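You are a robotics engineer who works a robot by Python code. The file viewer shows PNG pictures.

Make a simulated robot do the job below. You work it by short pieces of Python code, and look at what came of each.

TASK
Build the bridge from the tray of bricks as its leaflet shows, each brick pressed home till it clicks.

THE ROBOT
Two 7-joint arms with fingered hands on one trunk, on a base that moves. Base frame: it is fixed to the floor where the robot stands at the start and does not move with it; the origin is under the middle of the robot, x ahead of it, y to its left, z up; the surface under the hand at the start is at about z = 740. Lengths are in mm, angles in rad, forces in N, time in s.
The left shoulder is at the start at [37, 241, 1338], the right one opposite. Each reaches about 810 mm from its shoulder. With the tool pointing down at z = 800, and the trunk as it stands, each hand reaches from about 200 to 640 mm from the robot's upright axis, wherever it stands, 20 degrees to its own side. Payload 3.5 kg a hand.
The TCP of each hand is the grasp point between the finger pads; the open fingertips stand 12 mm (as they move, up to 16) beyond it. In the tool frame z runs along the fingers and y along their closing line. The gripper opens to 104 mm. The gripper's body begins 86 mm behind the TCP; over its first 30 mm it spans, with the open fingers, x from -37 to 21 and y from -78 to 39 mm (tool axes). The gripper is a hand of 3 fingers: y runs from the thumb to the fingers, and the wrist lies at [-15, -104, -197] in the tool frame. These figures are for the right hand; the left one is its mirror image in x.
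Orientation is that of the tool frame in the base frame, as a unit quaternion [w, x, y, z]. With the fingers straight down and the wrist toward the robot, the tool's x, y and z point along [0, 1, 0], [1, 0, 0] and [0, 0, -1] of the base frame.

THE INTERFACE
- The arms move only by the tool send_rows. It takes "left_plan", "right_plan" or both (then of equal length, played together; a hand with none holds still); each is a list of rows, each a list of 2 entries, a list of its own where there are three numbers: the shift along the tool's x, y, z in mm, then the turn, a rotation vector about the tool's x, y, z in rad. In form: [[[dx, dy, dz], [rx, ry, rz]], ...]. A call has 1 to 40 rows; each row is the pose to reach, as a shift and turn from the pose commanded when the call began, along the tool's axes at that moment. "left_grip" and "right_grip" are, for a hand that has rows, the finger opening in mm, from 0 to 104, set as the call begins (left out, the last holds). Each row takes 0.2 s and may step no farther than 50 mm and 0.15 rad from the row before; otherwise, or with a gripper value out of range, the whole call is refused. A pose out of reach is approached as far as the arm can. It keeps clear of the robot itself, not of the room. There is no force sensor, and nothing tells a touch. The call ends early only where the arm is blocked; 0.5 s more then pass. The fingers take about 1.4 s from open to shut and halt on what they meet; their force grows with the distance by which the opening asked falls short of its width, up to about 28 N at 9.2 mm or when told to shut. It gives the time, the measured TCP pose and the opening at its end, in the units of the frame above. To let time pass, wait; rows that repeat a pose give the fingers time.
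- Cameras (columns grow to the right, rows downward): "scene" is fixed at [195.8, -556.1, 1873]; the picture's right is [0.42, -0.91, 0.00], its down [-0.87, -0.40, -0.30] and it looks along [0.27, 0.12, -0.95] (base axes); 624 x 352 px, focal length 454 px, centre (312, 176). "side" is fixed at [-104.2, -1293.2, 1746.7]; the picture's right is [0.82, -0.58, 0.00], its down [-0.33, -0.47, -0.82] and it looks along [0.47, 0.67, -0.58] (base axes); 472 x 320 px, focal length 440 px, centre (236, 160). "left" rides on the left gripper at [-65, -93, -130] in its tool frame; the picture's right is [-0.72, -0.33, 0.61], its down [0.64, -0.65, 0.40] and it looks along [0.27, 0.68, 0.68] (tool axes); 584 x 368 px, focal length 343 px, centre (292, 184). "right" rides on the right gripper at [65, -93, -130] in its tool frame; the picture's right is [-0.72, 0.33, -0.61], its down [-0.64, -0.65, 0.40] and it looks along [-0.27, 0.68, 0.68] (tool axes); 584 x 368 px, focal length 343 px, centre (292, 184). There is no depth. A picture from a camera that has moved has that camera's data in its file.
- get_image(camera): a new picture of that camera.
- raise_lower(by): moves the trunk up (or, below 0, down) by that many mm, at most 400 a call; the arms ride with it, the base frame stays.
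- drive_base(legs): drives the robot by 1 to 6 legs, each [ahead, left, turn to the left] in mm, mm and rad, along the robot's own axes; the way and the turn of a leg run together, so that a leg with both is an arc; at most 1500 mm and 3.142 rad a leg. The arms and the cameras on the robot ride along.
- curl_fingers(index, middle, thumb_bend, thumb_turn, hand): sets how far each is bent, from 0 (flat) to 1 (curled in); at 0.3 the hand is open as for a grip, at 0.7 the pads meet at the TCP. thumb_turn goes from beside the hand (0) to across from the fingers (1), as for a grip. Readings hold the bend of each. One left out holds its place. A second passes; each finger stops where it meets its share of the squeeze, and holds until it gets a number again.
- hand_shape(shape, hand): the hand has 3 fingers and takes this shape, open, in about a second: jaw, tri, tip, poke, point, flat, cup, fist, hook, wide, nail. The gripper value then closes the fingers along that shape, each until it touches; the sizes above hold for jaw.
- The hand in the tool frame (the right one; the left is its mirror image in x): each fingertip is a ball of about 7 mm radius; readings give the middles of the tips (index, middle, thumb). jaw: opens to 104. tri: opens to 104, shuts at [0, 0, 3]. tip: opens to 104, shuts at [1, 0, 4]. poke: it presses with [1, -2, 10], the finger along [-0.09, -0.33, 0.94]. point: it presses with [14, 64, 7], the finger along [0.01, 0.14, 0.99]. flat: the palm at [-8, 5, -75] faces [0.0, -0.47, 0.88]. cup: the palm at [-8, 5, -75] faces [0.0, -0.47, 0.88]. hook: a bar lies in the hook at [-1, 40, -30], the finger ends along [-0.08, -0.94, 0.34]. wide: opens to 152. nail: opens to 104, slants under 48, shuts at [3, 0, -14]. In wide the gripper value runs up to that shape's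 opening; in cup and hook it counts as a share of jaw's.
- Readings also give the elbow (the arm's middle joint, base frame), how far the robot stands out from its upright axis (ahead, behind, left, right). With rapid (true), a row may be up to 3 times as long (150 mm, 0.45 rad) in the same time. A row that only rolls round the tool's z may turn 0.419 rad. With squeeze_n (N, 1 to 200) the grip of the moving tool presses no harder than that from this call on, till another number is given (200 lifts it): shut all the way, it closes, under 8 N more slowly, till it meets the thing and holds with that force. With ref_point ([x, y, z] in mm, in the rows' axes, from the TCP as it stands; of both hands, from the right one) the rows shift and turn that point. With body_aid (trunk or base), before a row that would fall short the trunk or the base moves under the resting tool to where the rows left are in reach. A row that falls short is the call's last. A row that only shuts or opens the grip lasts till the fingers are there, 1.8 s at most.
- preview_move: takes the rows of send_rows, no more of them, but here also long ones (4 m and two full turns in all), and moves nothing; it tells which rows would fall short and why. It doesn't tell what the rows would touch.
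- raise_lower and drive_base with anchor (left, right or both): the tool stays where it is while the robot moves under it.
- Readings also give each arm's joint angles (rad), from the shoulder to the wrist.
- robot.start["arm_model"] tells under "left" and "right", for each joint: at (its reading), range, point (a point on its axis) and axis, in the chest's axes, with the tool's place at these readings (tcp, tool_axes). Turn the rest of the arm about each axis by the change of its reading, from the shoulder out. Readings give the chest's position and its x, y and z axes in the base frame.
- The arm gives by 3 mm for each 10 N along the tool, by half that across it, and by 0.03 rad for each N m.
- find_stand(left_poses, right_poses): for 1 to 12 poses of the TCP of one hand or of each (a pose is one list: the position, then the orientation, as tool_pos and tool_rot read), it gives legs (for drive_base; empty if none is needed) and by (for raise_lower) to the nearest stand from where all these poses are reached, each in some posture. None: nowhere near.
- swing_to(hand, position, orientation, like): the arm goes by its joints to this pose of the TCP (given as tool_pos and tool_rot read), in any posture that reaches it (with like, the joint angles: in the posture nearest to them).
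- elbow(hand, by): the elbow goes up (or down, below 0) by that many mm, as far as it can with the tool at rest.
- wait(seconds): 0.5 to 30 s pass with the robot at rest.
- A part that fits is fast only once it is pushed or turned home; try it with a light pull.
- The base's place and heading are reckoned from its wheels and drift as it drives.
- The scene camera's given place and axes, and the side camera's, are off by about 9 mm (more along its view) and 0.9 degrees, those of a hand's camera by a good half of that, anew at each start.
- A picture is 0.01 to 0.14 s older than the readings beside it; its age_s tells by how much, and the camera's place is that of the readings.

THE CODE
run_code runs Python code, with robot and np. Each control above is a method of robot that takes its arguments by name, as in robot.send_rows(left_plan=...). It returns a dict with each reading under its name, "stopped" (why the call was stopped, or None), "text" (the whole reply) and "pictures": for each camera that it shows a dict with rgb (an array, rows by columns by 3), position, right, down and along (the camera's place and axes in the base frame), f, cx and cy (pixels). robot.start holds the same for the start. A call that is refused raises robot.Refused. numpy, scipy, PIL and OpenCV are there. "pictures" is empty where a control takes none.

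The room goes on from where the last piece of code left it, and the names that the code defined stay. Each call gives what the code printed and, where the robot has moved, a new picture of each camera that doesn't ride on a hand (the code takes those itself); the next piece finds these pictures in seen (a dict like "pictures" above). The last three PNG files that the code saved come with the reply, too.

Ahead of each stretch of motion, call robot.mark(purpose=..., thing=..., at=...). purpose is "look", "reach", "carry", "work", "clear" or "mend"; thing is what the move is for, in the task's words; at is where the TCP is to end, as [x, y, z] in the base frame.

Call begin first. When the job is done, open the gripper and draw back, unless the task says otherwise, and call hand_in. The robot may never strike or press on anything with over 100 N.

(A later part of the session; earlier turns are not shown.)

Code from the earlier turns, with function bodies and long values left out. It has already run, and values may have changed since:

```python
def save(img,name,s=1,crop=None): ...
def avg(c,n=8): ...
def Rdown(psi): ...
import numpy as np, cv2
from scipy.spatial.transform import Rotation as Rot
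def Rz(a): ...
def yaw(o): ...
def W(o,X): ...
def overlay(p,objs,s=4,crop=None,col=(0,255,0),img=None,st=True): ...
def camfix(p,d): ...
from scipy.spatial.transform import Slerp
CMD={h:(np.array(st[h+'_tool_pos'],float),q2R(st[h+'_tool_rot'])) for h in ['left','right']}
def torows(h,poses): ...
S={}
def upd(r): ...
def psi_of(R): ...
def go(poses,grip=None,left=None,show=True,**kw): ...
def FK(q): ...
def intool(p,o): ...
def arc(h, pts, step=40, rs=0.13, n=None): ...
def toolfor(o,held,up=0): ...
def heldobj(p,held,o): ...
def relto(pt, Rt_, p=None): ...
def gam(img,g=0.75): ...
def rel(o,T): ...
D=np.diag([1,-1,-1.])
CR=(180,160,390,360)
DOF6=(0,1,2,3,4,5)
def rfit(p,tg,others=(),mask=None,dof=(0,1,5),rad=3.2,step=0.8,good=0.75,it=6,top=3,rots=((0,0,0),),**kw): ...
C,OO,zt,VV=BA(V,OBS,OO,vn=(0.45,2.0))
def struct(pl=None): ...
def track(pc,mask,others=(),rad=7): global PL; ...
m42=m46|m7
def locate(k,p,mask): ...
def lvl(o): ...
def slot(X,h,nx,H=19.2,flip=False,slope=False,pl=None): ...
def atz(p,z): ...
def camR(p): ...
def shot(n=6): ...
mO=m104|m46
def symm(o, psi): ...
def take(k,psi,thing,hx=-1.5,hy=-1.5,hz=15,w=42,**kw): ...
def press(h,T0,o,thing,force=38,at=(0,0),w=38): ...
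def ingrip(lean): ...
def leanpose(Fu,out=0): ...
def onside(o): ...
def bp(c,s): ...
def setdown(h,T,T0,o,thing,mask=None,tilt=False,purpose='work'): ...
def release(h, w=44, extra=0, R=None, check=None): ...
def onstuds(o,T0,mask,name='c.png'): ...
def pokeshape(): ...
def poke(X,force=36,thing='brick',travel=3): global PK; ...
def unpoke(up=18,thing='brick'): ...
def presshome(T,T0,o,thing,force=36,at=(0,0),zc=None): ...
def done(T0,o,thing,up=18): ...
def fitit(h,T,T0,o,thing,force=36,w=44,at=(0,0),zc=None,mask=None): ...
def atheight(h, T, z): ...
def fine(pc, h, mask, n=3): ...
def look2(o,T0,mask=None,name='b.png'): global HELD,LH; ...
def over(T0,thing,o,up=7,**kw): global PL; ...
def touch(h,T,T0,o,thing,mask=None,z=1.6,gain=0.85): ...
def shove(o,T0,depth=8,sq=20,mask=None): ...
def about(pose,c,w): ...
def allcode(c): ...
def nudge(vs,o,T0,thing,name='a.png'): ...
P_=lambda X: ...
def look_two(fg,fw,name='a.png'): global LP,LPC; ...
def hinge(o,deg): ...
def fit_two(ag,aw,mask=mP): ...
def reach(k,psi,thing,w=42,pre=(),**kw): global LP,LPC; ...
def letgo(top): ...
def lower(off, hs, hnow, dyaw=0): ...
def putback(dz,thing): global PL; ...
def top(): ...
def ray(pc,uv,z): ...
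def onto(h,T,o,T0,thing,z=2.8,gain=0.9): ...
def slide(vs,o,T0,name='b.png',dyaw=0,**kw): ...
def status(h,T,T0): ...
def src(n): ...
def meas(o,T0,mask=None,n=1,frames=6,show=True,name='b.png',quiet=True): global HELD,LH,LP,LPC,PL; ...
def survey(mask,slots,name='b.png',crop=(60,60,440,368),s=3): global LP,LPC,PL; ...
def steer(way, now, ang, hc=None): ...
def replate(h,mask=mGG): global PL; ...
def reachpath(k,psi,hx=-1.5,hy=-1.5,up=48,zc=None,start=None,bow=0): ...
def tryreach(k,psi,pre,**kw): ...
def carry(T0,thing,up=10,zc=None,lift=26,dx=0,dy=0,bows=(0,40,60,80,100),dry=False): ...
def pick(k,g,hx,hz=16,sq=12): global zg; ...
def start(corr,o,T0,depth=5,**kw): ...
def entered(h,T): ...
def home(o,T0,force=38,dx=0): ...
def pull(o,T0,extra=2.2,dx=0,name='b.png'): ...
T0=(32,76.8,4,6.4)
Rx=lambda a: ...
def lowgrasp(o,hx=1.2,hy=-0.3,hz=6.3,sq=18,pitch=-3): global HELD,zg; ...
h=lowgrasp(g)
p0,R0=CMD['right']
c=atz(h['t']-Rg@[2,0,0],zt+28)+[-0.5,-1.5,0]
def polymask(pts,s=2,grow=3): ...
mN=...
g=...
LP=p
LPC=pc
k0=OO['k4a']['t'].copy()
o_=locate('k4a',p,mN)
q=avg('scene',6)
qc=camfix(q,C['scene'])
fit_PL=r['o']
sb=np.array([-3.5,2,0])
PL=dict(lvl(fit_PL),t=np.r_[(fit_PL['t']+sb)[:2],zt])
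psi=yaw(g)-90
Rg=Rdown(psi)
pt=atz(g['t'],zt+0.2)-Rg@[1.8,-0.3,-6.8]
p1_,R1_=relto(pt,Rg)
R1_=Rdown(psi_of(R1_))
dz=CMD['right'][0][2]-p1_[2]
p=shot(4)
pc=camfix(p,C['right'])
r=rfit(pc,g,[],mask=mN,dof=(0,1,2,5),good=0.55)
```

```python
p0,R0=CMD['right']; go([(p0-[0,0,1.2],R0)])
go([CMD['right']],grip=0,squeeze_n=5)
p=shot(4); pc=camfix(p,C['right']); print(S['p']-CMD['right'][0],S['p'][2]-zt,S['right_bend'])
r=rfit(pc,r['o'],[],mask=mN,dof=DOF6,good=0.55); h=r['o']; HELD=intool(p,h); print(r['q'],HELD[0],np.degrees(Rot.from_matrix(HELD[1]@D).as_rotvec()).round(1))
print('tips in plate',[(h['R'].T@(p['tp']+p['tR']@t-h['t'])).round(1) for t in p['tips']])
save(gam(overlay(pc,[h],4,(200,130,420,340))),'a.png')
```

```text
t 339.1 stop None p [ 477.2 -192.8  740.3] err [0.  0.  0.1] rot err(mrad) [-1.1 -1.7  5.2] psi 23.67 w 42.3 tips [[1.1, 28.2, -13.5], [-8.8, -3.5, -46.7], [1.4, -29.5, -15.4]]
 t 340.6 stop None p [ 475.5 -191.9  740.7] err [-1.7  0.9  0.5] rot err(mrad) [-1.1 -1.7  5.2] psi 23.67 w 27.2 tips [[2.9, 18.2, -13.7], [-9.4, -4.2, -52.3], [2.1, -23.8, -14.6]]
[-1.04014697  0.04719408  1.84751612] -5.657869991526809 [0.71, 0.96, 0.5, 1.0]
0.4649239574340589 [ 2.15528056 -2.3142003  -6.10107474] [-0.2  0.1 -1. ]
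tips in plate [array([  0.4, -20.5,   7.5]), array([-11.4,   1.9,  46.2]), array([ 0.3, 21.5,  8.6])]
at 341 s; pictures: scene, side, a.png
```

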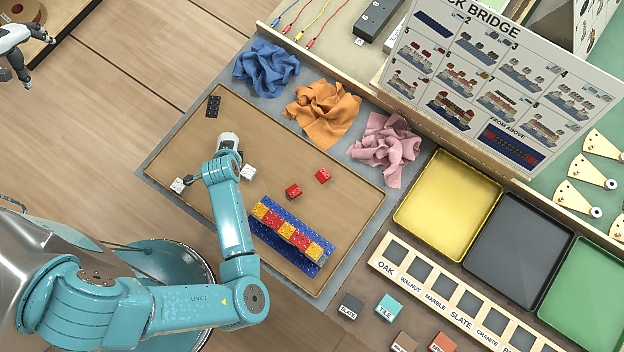

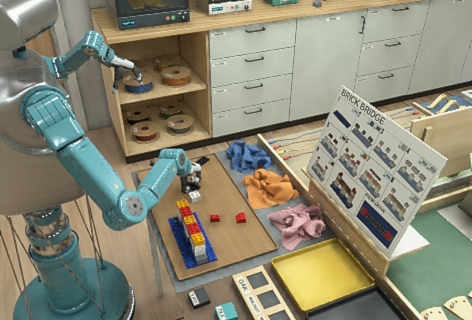

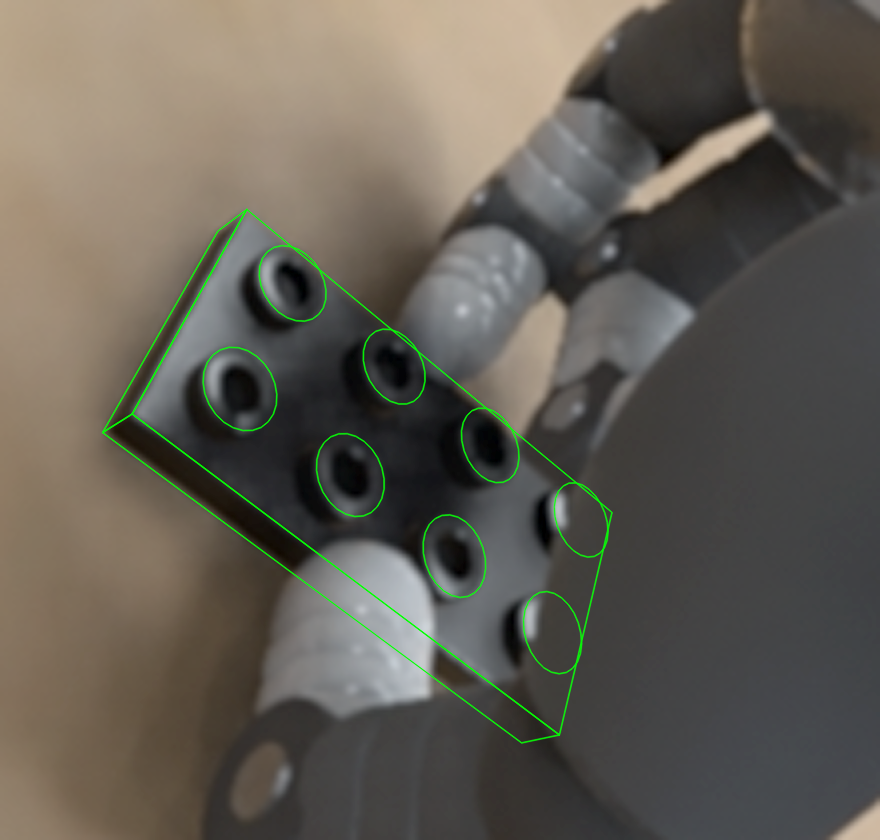

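```python
mNG=polymask([(600,425),(612,392),(655,340),(700,292),(780,225),(820,195),(900,195),(1168,260),(1168,736),(495,736),(500,660),(528,610),(540,550),(575,527),(610,542),(620,605),(660,598),(680,520),(655,480),(675,440),(665,420),(640,448),(615,445)]).astype(np.uint8)
robot.mark(purpose='carry',thing='black 2x4 plate',at=(W(lvl(PL),[32,0,6.4+76.8-6])).tolist())
p0,R0=CMD['right']; go([(p0+[0,0,4],R0),(p0+[0,0,12],R0)])
p=shot(4); pc=camfix(p,C['right']); print(S['p'][2]-zt,S['right_bend'])
r=rfit(pc,heldobj(p,HELD,g),[],mask=mNG,dof=DOF6,good=0.5); h=r['o']; print(r['q'],intool(p,h)[0],np.degrees(Rot.from_matrix(intool(p,h)[1]@D).as_rotvec()).round(1))
save(gam(overlay(pc,[h],4,(200,130,420,340))),'a.png')
```

```text
t 341.4 stop None p [ 475.6 -192.4  752.2] err [-1.6  0.4  0. ] rot err(mrad) [-1.1 -1.7  5.2] psi 23.67 w 26.5 tips [[1.9, 18.5, -13.4], [-9.6, -3.5, -56.6], [2.1, -23.8, -14.6]]
3.8621631717369382 [0.71, 0.99, 0.5, 1.0]
0.5323200657953908 [ 1.45925521 -2.60066775 -5.25133987] [ 0.4 -8.5 -0.3]
at 341 s; pictures: scene, side, a.png
```

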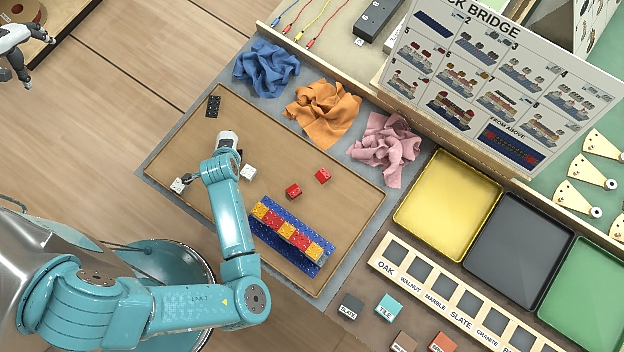

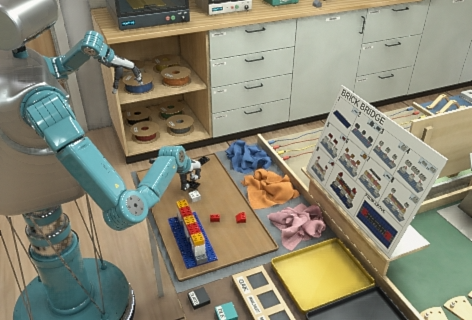

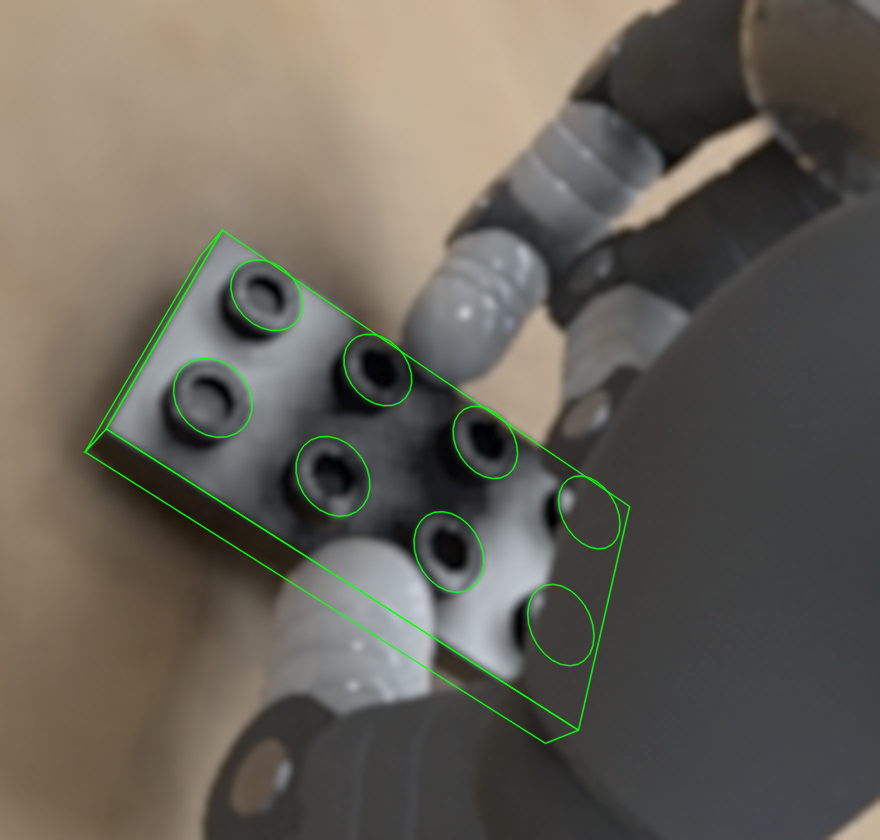

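```python
HELD=intool(p,h)
r_=robot.wait(seconds=1.0); upd(r_); print(S['right_fingertips'],S['right_grip_width'])
p=shot(4); pc=camfix(p,C['right'])
r=rfit(pc,heldobj(p,HELD,g),[],mask=mNG,dof=DOF6,good=0.5); h=r['o']; print(r['q'],intool(p,h)[0],np.degrees(Rot.from_matrix(intool(p,h)[1]@D).as_rotvec()).round(1))
print('tips in plate',[(h['R'].T@(p['tp']+p['tR']@t-h['t'])).round(1) for t in p['tips']])
save(gam(overlay(pc,[h],4,(200,130,420,340))),'a.png')
q=avg('side',4); save(q['rgb'],'b.png',14,(165,145,225,205))
```

```text
[[1.9, 18.5, -13.4], [-9.6, -3.5, -56.6], [2.1, -23.8, -14.6]] 26.5
0.5381825444554422 [ 1.51319195 -2.71034255 -5.57377004] [ 0.4 -8.8 -0.3]
tips in plate [array([ -0.9, -21.2,   7.9]), array([-18.8,   1.2,  48.7]), array([-0.7, 21.2,  8.9])]
at 342 s; pictures: scene, side, a.png, b.png
```

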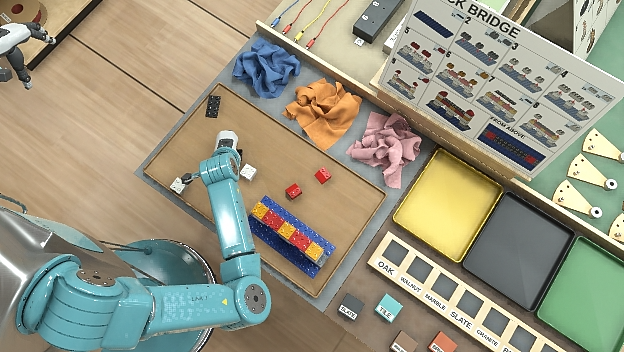

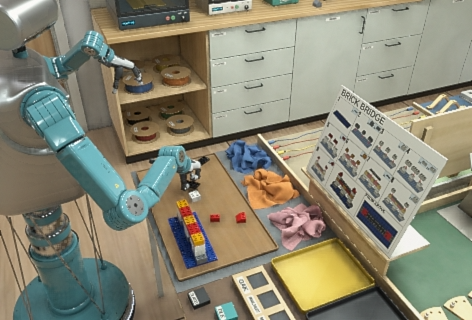

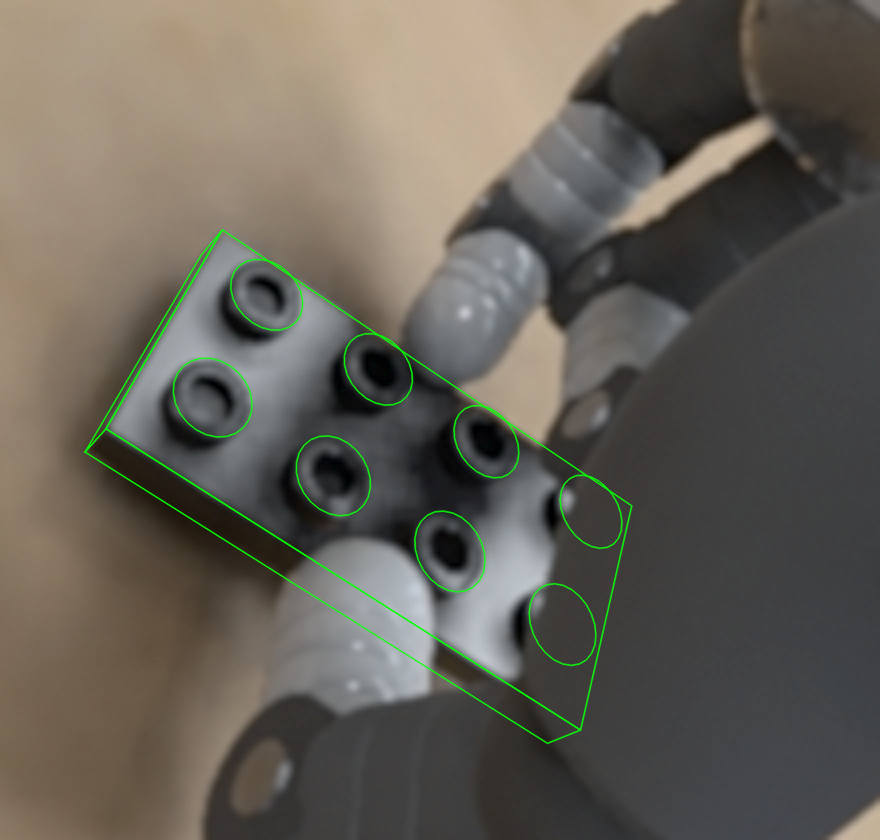

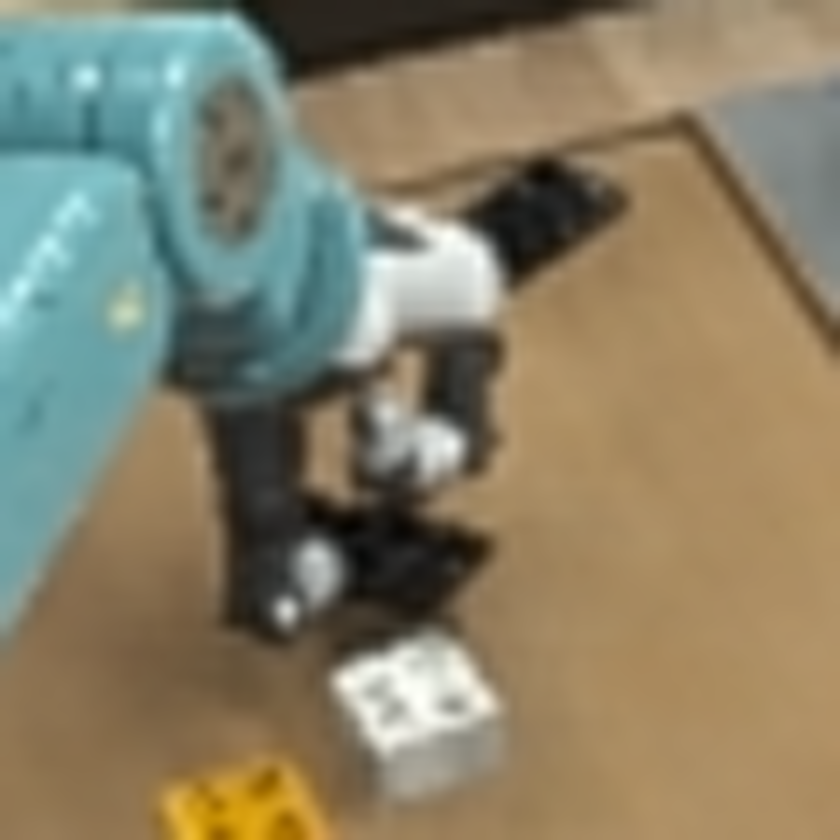

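```python
HELD=intool(p,h); OO.pop('k4b')
def carry2(T0,thing,up=9,lift=40,dx=0,bows=(0,30,60),step=32,over=14):
    T=lvl(slot(*T0)); T['t']=T['t']+Rz(yaw(PL))@[dx,0,0]; pt,Rt_=toolfor(T,HELD,up); p0_,R0_=CMD['right']
    zc=max(pt[2]+over,top()+HELD[0][2]+16); sl=Slerp([0,1],Rot.from_matrix([R0_,Rt_])); dv=pt-p0_; dv[2]=0
    for bow in bows:
        mid=p0_+dv*0.5+[bow,0,0]; u0=(mid-p0_)*[1,1,0]; u0/=np.linalg.norm(u0); u1=(pt-mid)*[1,1,0]; u1/=np.linalg.norm(u1)
        w=[(p0_+u0*3+[0,0,lift],sl(0.05).as_matrix()),(np.r_[mid[:2],zc],sl(0.6).as_matrix()),(np.r_[(pt-u1*4)[:2],zc-4],sl(0.99).as_matrix()),(pt,Rt_)]
        path=arc('right',w,step=step,rs=0.1); pv=robot.preview_move(right_plan=torows('right',path))['text']
        if pv.startswith('every row'): break
    else: print(pv); raise Exception('reach')
    print('bow',bow,'zc',zc,'rows',len(path))
    robot.mark(purpose='carry',thing=thing,at=(pt-[0,0,up]).tolist()); go(path)
carry2(T0,'black 2x4 plate',up=10)
h,T=meas(g,T0,mask=mNG); print(np.degrees(Rot.from_matrix(HELD[1]@D).as_rotvec()).round(1))
save(gam(overlay(LPC,struct()[1:]+[h],3,(120,100,460,368),st=False)),'a.png')
```

```text
bow 0 zc 849.169584355156 rows 10
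 t 345.1 stop None p [ 347.4 -382.5  836.2] err [-1.4  0.9  1. ] rot err(mrad) [-5.5 -2.   1.1] psi -13.98 w 26.7 tips [[1.9, 18.5, -13.4], [-9.6, -3.5, -56.6], [2.1, -23.8, -14.6]]
q 0.58 0.72 rel (array([1.9 , 5.57, 9.78]), array([-0.02,  4.99, -0.71])) at0 [-1.78 -1.46] | level plate q 0.71 (array([1.73, 5.79, 9.64]), array([ 0.04,  4.7 , -0.82])) at0 [-1.85 -1.11]
hand z 835.88 in hand [ 0.88 -2.3  -4.48] err tool [ 0.9 -1.2 -0.6] plate [ 343.5 -415.5  747.3] 77.16 [0.005  0.0009]
[  0.5 -13.2  -0.4]
at 345 s; pictures: scene, side, b.png, a.png
```

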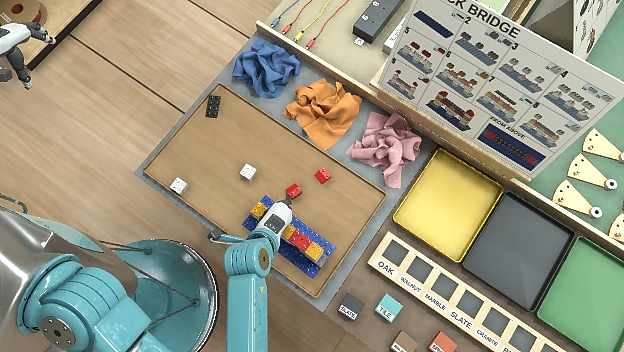

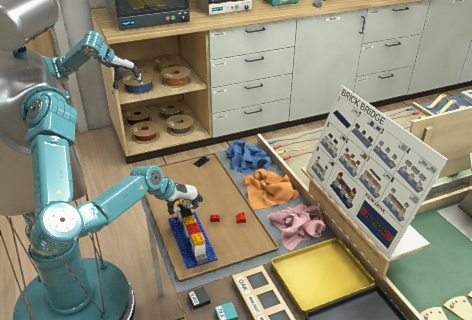

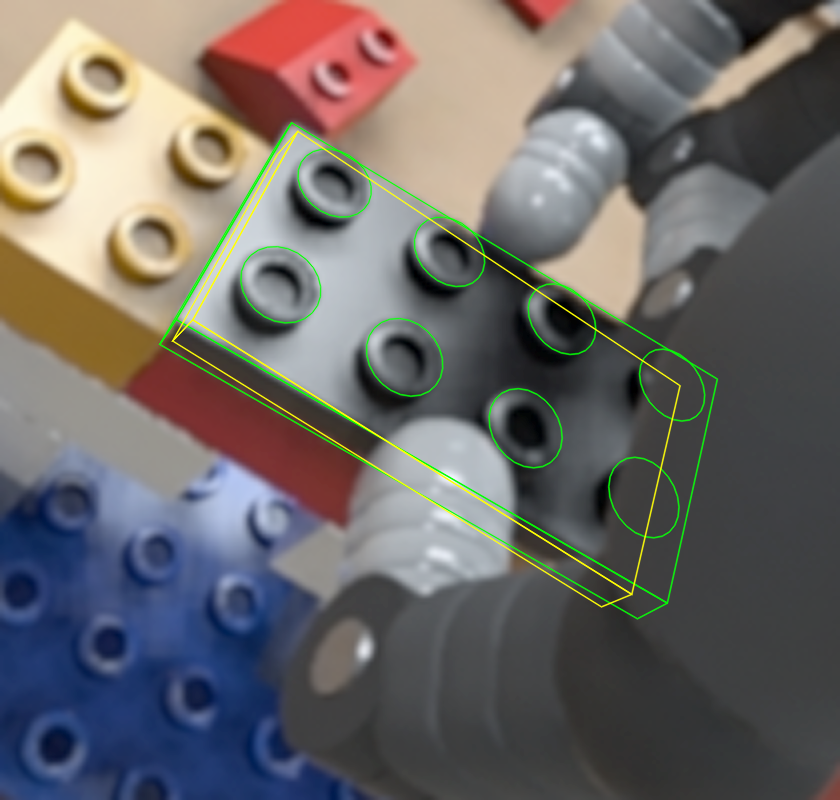

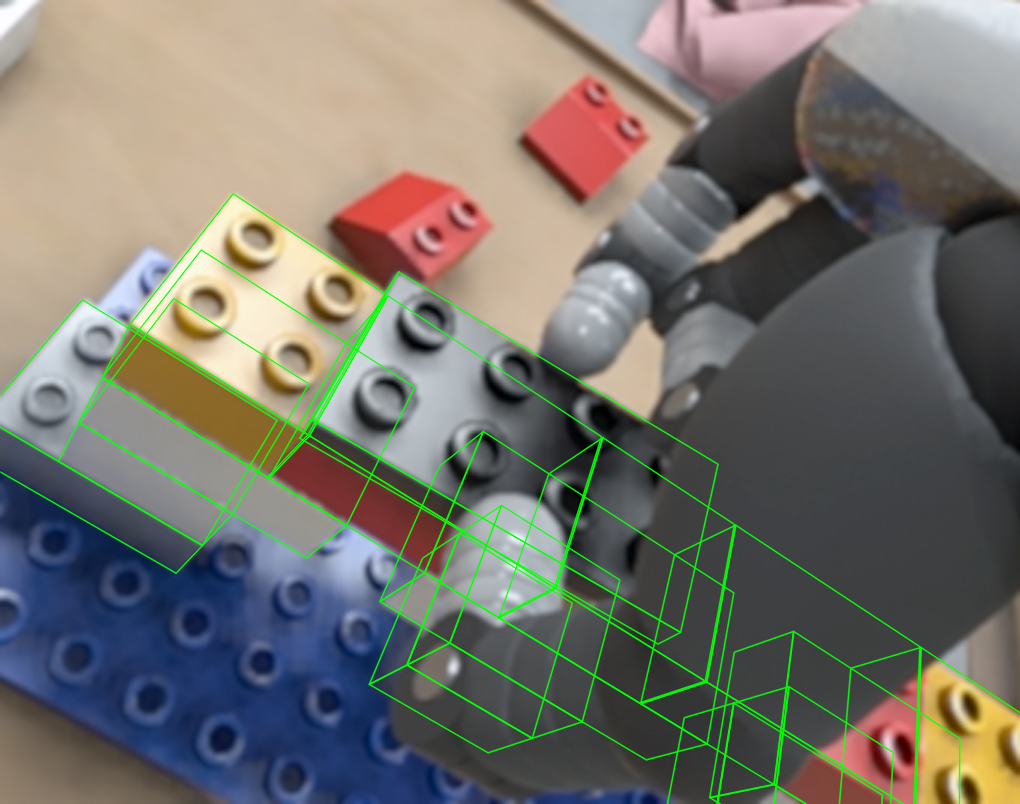

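```python
robot.mark(purpose='work',thing='black 2x4 plate',at=(S['p']-Rz(yaw(PL))@[2.2,6.1,10.5]).tolist())
now=np.array([2.2,6.1,10.5]); ang=np.array([0,4.9,-0.7])
go(steer([(1.0,2.6,9.2,3.3,0),(0.2,0.3,7.5,2,0),(0.1,0.1,5.6,1.5,0),(0.1,0.1,4.2,1.5,0),(0.1,0.1,3.2,1.5,0)],now,ang))
h,T=meas(g,T0,mask=mNG); print(rel(atheight(h,T,4.1),T)[0],np.degrees(Rot.from_matrix(HELD[1]@D).as_rotvec()).round(1))
```

```text
t 346.2 stop None p [ 353.8 -385.8  829. ] err [-0.4  0.7  1.1] rot err(mrad) [-3.6 -1.6  2.9] psi -13.2 w 26.9 tips [[1.9, 18.5, -13.4], [-9.6, -3.5, -56.6], [2.1, -23.8, -14.6]]
q 0.62 0.7 rel (array([0.12, 0.11, 4.63]), array([ 0.63, -0.93, -0.12])) at0 [-1.33 -3.19] | level plate q 0.66 (array([-0.09,  0.46,  4.39]), array([ 0.64, -1.45, -0.32])) at0 [-1.43 -2.65]
hand z 828.85 in hand [ 1.4  -2.47 -5.07] err tool [ 0.2 -1.9 -1. ] plate [ 343.4 -415.8  746. ] 77.76 [0.009  0.0001]
[-0.05 -0.27  4.1 ] [  1.3 -10.6  -0.7]
at 346 s; pictures: scene, side, b.png
```

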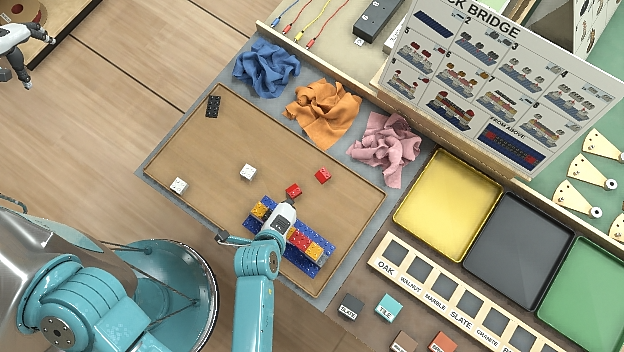

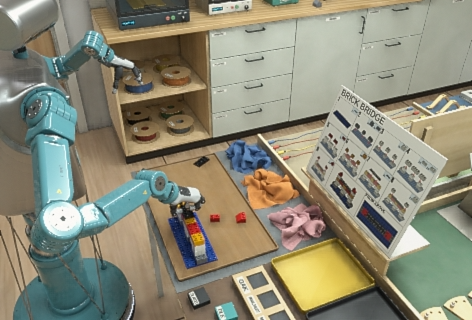

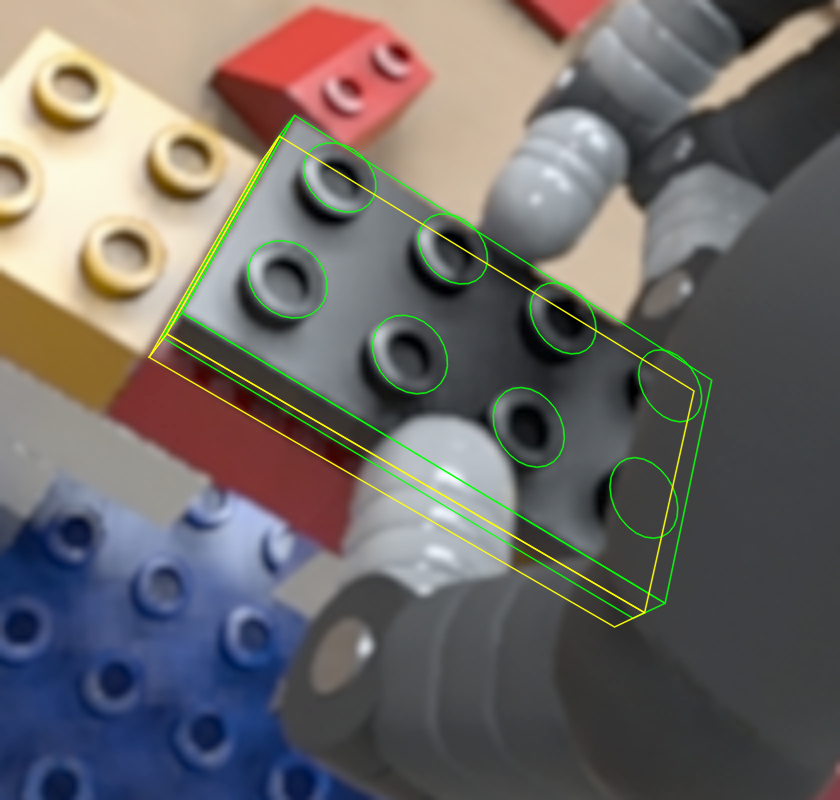

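```python
def slide(vs,o,T0,name='b.png',dyaw=0,mask=None,**kw):
    p0,R0=CMD['right']; Rp=Rz(yaw(PL)); pl0=PL['t'].copy(); s0=S['p'].copy(); T_=slot(*T0); q0=rel(atheight(LH,T_,0),T_)[0]
    go([(p0+Rp@np.array(v,float),Rz(dyaw)@R0) for v in vs],**kw)
    h,T=meas(o,T0,name=name,mask=mask)
    print('hand step',(Rp.T@(S['p']-s0)).round(2),'plate step',(Rp.T@(PL['t']-pl0)).round(2),'at0 was',q0[:2],'at 4.1',rel(atheight(h,T,4.1),T)[0][:2])
    return h,T
h,T=slide([(0,0,-1.5),(0,0.1,-3),(0,0.2,-4.5)],g,T0,mask=mNG,squeeze_n=8)
print('tips in plate',[(h['R'].T@(LP['tp']+LP['tR']@t-h['t'])).round(1) for t in LP['tips']])
```

```text
t 347.1 stop None p [ 353.  -384.9  826.6] err [-1.   1.6  3.2] rot err(mrad) [-5.2 -2.9  2.7] psi -13.21 w 26.6 tips [[2.6, 18.6, -14.9], [-9.3, -2.1, -59.5], [2.1, -23.8, -14.6]]
q 0.65 0.75 rel (array([0.39, 1.03, 4.13]), array([-0.5 , -1.53,  0.  ])) at0 [-0.88 -1.97] | level plate q 0.72 (array([0.24, 1.01, 3.49]), array([-0.3 , -1.96, -0.16])) at0 [-0.81 -1.49]
hand z 828.64 in hand [ 1.81 -2.73 -6.44] err tool [ 2.5 -1.7 -4.9] plate [ 343.8 -414.8  747.7] 77.33 [0.0075 0.0036]
hand step [ 1.44 -0.02 -0.21] plate step [ 1.14 -0.11  1.75] at0 was [-1.33 -3.19] at 4.1 [0.38 1.01]
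tips in plate [array([ -0.9, -21.3,   8.6]), array([-20.3,  -0.1,  50.3]), array([-0.9, 21.1,  7.9])]
at 347 s; pictures: scene, side, b.png
```

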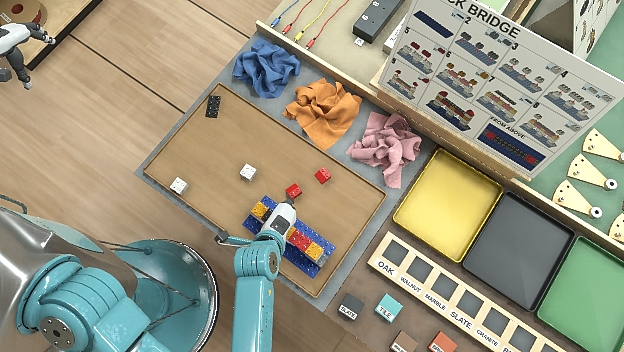

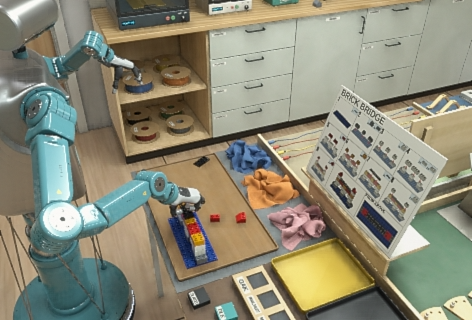

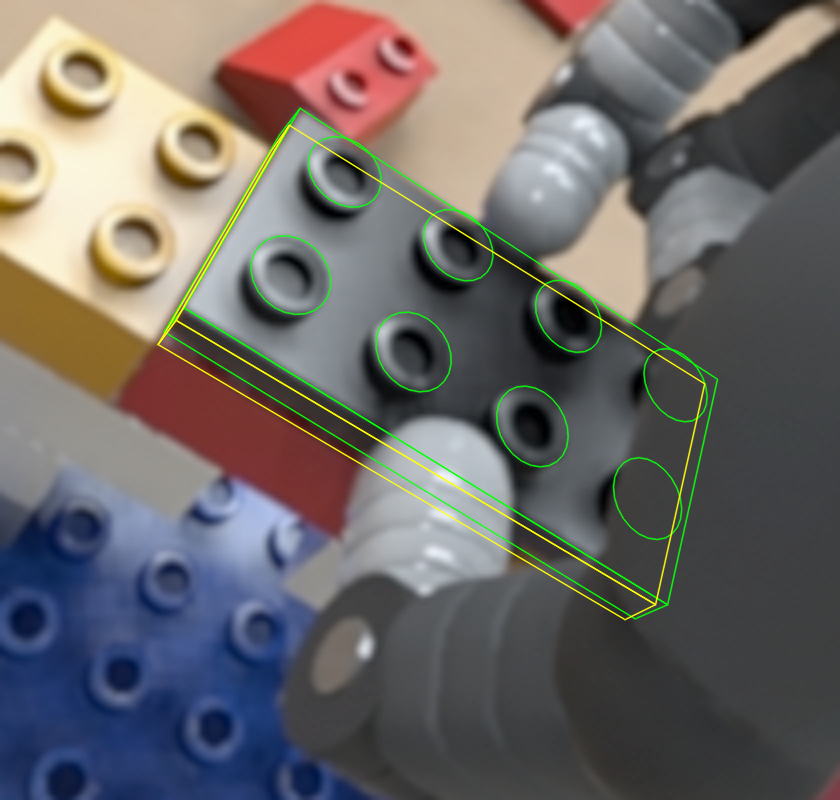

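```python
h,T=slide([(0.2,0,-1.5),(0.6,0.2,-4.5),(1.0,0.4,-8)],g,T0,mask=mNG,squeeze_n=18)
print('tips in plate',[(h['R'].T@(LP['tp']+LP['tR']@t-h['t'])).round(1) for t in LP['tips']],S['p']-CMD['right'][0])
```

```text
t 350.5 stop None p [ 353.4 -385.   821.4] err [-0.4  0.4  6. ] rot err(mrad) [-7.  -6.6 -0.6] psi -13.39 w 26.6 tips [[3.0, 18.7, -15.4], [-9.3, -2.1, -59.5], [1.0, -21.3, -16.2]]
q 0.6 0.76 rel (array([0.39, 0.9 , 3.48]), array([-0.12, -1.55,  0.09])) at0 [-0.75 -1.78] | level plate q 0.75 (array([0.3 , 0.66, 2.82]), array([ 0.2 , -1.86,  0.06])) at0 [-0.61 -1.48]
hand z 820.87 in hand [  1.9   -2.26 -12.04] err tool [ 2.2 -0.8 -5.2] plate [ 343.9 -415.4  746.1] 77.08 [0.0054 0.0056]
hand step [ 0.65 -0.4  -7.78] plate step [-0.61 -0.31 -1.56] at0 was [-0.88 -1.97] at 4.1 [0.6  1.37]
tips in plate [array([  0.3, -20.9,   3.9]), array([-19.4,   0.9,  44.7]), array([-1.4, 19.1,  3.6])] [-0.63932869  1.27342829  5.50458107]
at 350 s; pictures: scene, side, b.png
```

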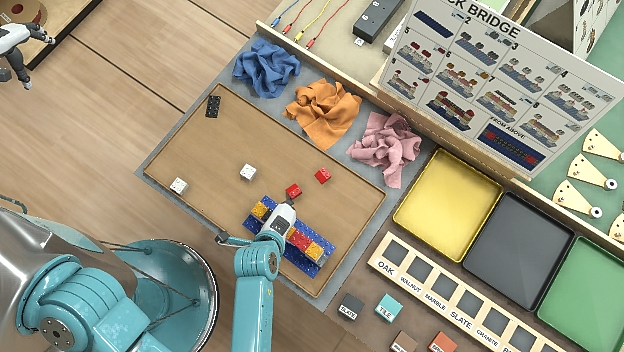

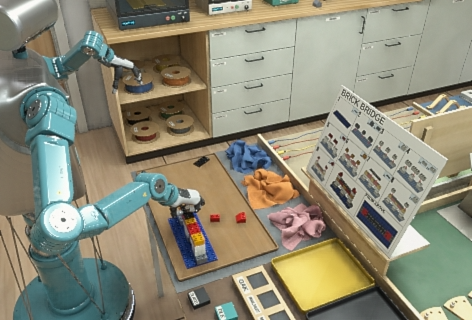

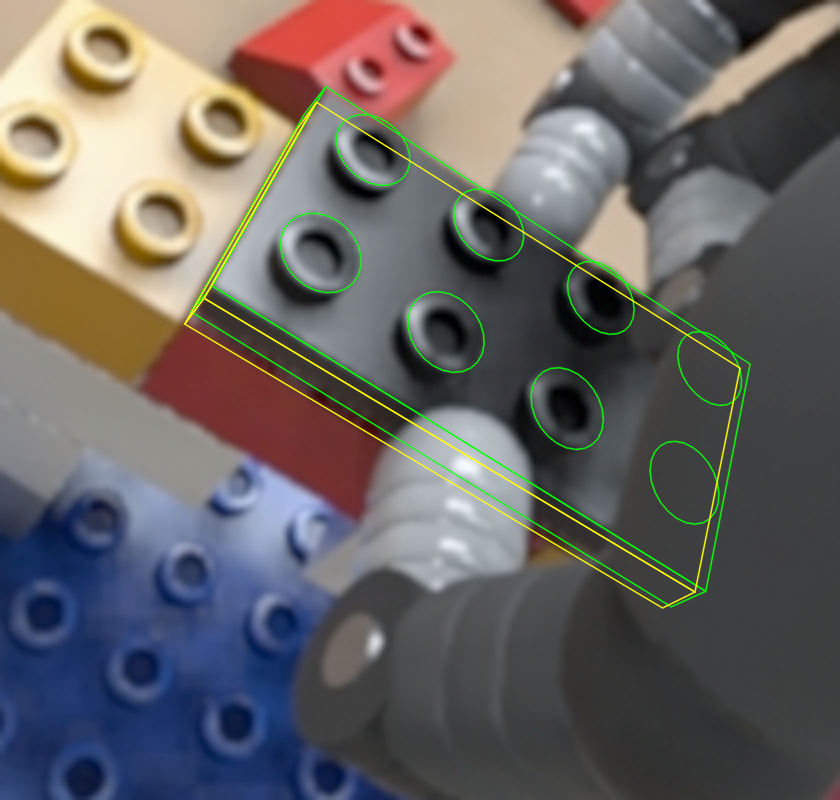

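```python
p0,R0=CMD['right']; Rj=Rdown(yaw(PL)-90)@Rx(-2.5); hp=dict(h)
robot.mark(purpose='work',thing='black 2x4 plate',at=(W(T,[0,0,40])).tolist())
go([(p0+[0,0,5],R0)],squeeze_n=8)
off=CMD['right'][0]-S['p']; off[2]=0
c=W(lvl(T),[0,0,2.3+34])+[1,-1,0]; sl=Slerp([0,1],Rot.from_matrix([R0,Rj])); a=CMD['right'][0]
go([(a+[0,0,0.5],R0),(a+[0,0,3],R0),(a+[0,0,14],sl(0.2).as_matrix()),(atz((a+c)/2,a[2]+28),sl(0.6).as_matrix()),(c,Rj)],grip=42)
r=robot.hand_shape(shape='jaw',hand='right'); upd(r)
p=shot(); pc=camfix(p,C['right']); LP,LPC=p,pc; PL=lvl(PL); track(pc,mO,[hp]); T=slot(*T0)
h=dict(T,t=T['t']+[0,0,2.3]); r=rfit(pc,h,struct(),mask=mO,dof=DOF6,it=7,rad=1.6,good=0.55); h=fine(pc,r['o'],mO); LH=h
print(r['q'],rel(h,T),rel(atheight(h,T,0),T)[0])
img=overlay(pc,[h],4,CR); img=overlay(pc,[T],4,CR,col=(255,255,0),img=img,st=False); save(gam(img),'b.png'); save(gam(overlay(pc,[],4,CR)),'a.png')
```

```text
t 351.1 stop None p [ 354.3 -383.6  823. ] err [0.5 1.8 2.6] rot err(mrad) [-3.9 -4.4  2.6] psi -13.22 w 25.4 tips [[1.9, 18.7, -13.6], [-9.3, -2.1, -59.5], [0.0, -22.0, -14.3]]
 t 353.4 stop None p [ 351.4 -383.9  866.4] err [-1.1  1.9  0.6] rot err(mrad) [-1.6 -7.5 -1.4] psi -13.0 w 41.5 tips [[1.1, 27.8, -13.9], [-9.2, -4.1, -48.0], [1.2, -29.1, -14.6]]
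plate hough 0.47 (np.float64(-0.7), np.float64(-0.7), -1.0, 24) q 0.66 [ 341.8 -416.3  747.9] 75.82 [-0.003  0.001  1.   ]
0.7587336032550679 (array([-0.23, -0.6 ,  2.53]), array([0.74, 0.01, 0.38])) [-1.29 -2.27  0.  ]
at 354 s; pictures: scene, side, b.png, a.png
```

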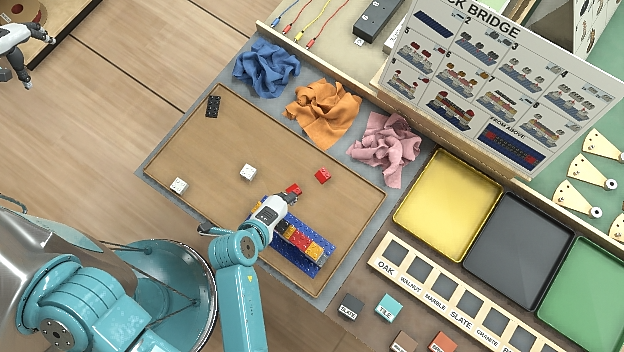

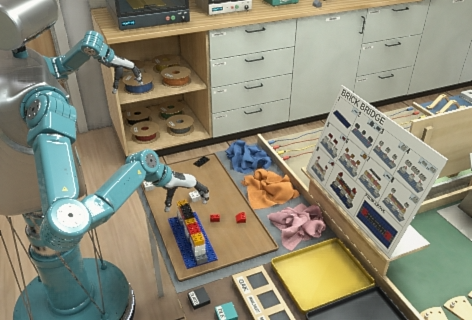

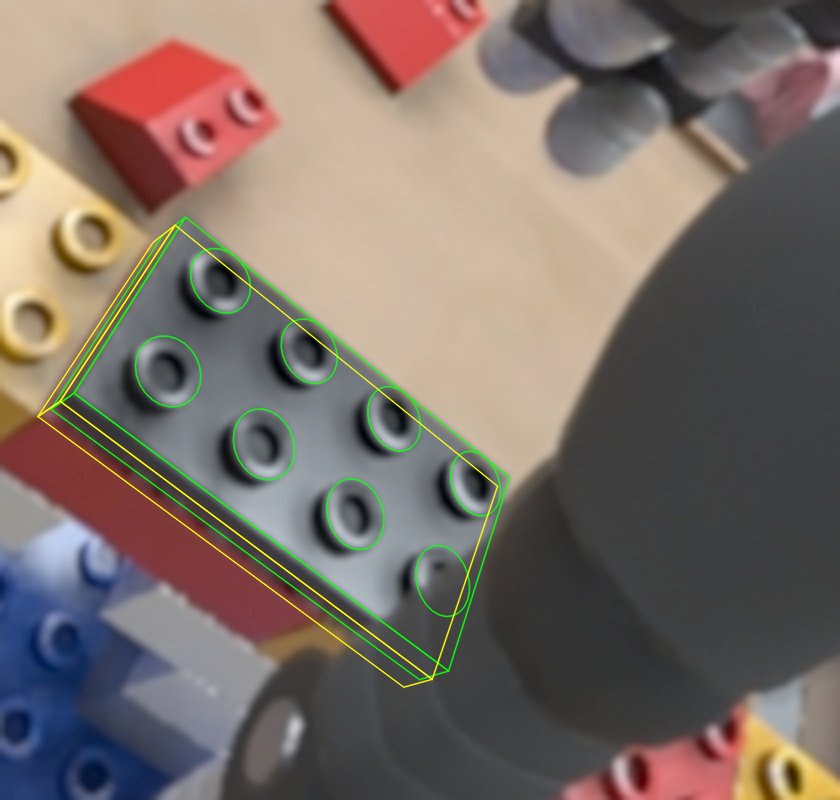

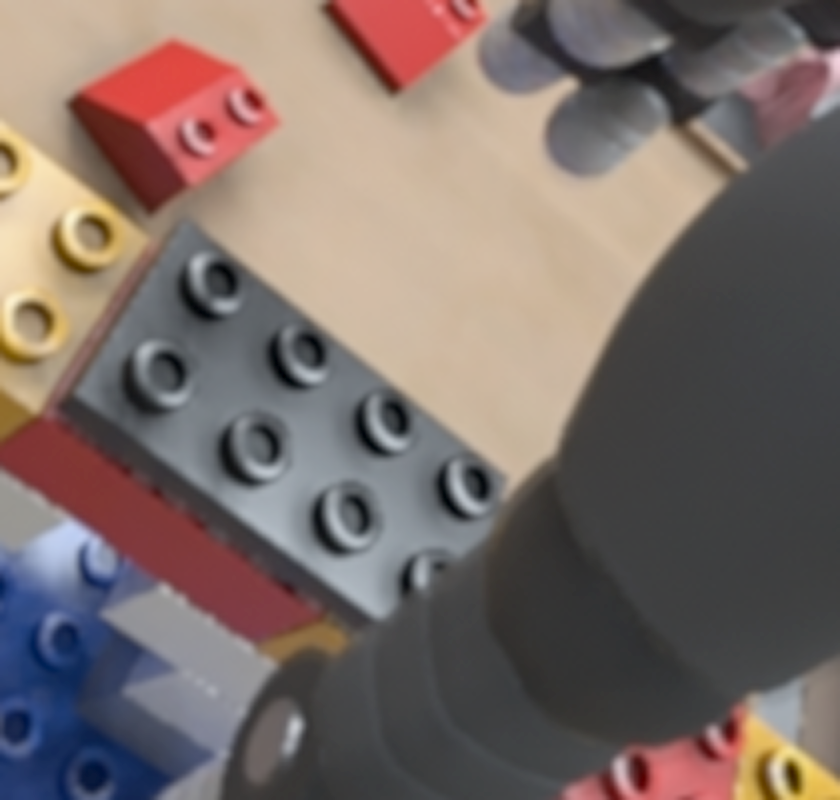

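```python
def regrip(T,z=3.0,hx=1.0,hy=-0.8,hz=7.6,pitch=-2.5):
    global HELD
    Tl=lvl(T); Rg=Rdown(yaw(PL)-90)@Rx(pitch); pt=T['t']+[0,0,z]-Rg@[hx,hy,hz]; p1_,R1_=relto(pt,Rg); R1_=Rdown(psi_of(R1_))@Rx(pitch); p0_,R0_=CMD['right']; dz=p0_[2]-p1_[2]
    robot.mark(purpose='work',thing='black 2x4 plate',at=p1_.tolist())
    go([(p1_+[0,0,dz*s],R1_) for s in (0.75,0.45,0.2,0.05,0)],grip=44)
    go([CMD['right']],grip=0,squeeze_n=14)
    HELD=(np.array([hx,hy,hz]),Rg.T@Tl['R'])
regrip(T)
h,T=meas(g,T0)
print('tips in plate',[(h['R'].T@(LP['tp']+LP['tR']@t-h['t'])).round(1) for t in LP['tips']],S['p']-CMD['right'][0])
```

```text
t 355.9 stop None p [ 349.4 -386.5  840.2] err [-1.7 -0.  -0.4] rot err(mrad) [-3.   1.3  2.8] psi -13.96 w 45.4 tips [[5.9, 29.4, 4.0], [-11.7, 29.0, 4.3], [-0.8, -31.1, 3.3]]
 t 357.3 stop None p [ 349.3 -386.4  839.8] err [-1.8  0.1 -0.8] rot err(mrad) [-3.1  1.3  5.6] psi -13.8 w 28.0 tips [[5.7, 19.3, 4.0], [-10.9, 19.7, 3.7], [-0.2, -22.0, 2.7]]
q 0.7 0.72 rel (array([-0.36, -0.63,  2.18]), array([ 0.19,  0.33, -0.1 ])) at0 [-1.53 -2.27] | level plate q 0.72 (array([-0.33, -0.65,  2.15]), array([ 0.19,  0.4 , -0.16])) at0 [-1.48 -2.27]
hand z 840.24 in hand [ 1.15 -1.78  7.11] err tool [-0.3 -1.4  0.3] plate [ 341.  -415.9  747.7] 77.27 [-0.0013  0.0001]
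tips in plate [array([  4.1, -21. ,   4.1]), array([-12.5, -21. ,   4.4]), array([-0.9, 20.4,  3.5])] [-1.40423755  0.00353196 -0.38015046]
at 357 s; pictures: scene, side, b.png
```

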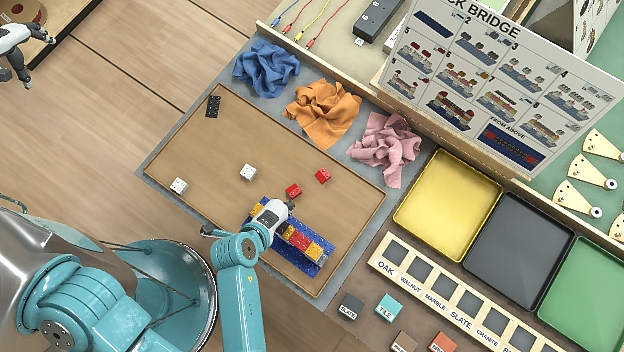

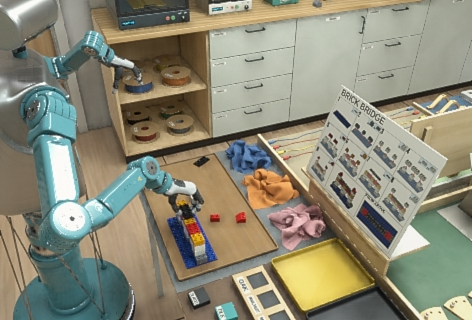

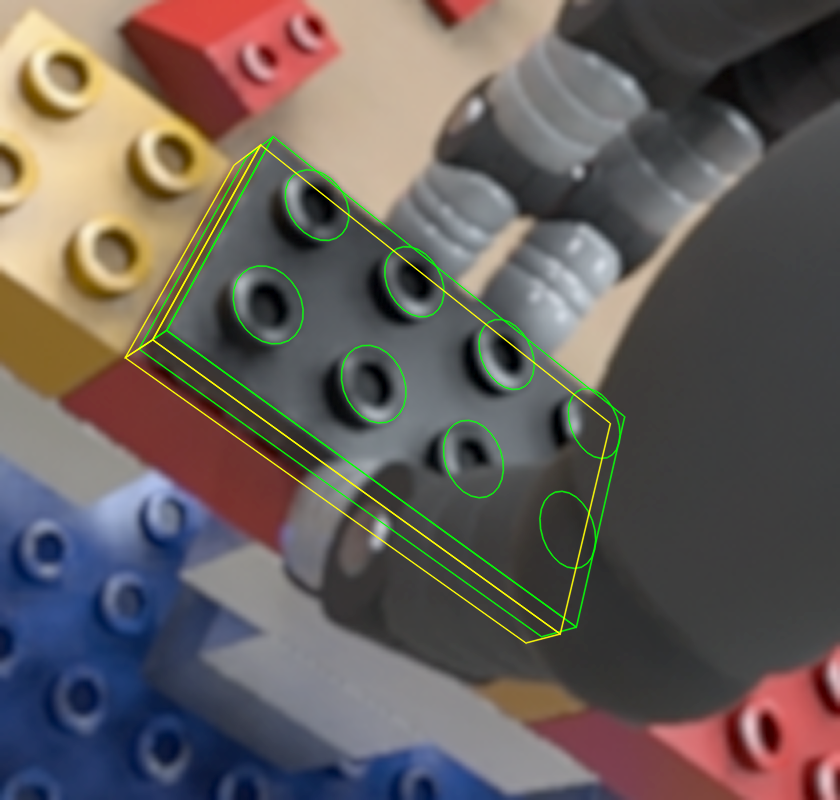

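```python
h,T=slide([(0,0,-0.5),(0,0,-2),(0,0.1,-6),(0,0.3,-10.5),(0,0.4,-15),(0,0.5,-18.5)],g,T0,squeeze_n=28)
print('tips in plate',[(h['R'].T@(LP['tp']+LP['tR']@t-h['t'])).round(1) for t in LP['tips']],S['p']-CMD['right'][0])
```

```text
t 358.9 stop None p [ 350.5 -384.6  830. ] err [-0.2  1.8  7.9] rot err(mrad) [-7.  -6.8  5.6] psi -13.8 w 22.9 tips [[3.6, 16.5, 2.9], [-11.4, 17.1, 3.2], [0.8, -19.4, 1.5]]
q 0.7 0.72 rel (array([-0.5 , -0.82, -0.39]), array([ 0.88,  0.05, -0.47])) at0 [-0.27 -0.5 ] | level plate q 0.72 (array([-0.49, -0.82, -0.39]), array([ 0.89,  0.05, -0.48])) at0 [-0.27 -0.5 ]
hand z 830.29 in hand [-0.04 -2.53 -0.42] err tool [ 0.5  0.3 -8.2] plate [ 340.5 -415.7  747.8] 77.27 [-0.0001  0.0001]
hand step [ 0.91 -0.76 -9.95] plate step [0.02 0.53 0.06] at0 was [-1.53 -2.27] at 4.1 [2.12 2.82]
tips in plate [array([  3.4, -19.2,  -2.1]), array([-11.6, -19.7,  -2.2]), array([ 1. , 16.7, -3. ])] [0.02416387 0.61477281 8.17051149]
at 359 s; pictures: scene, side, b.png
```

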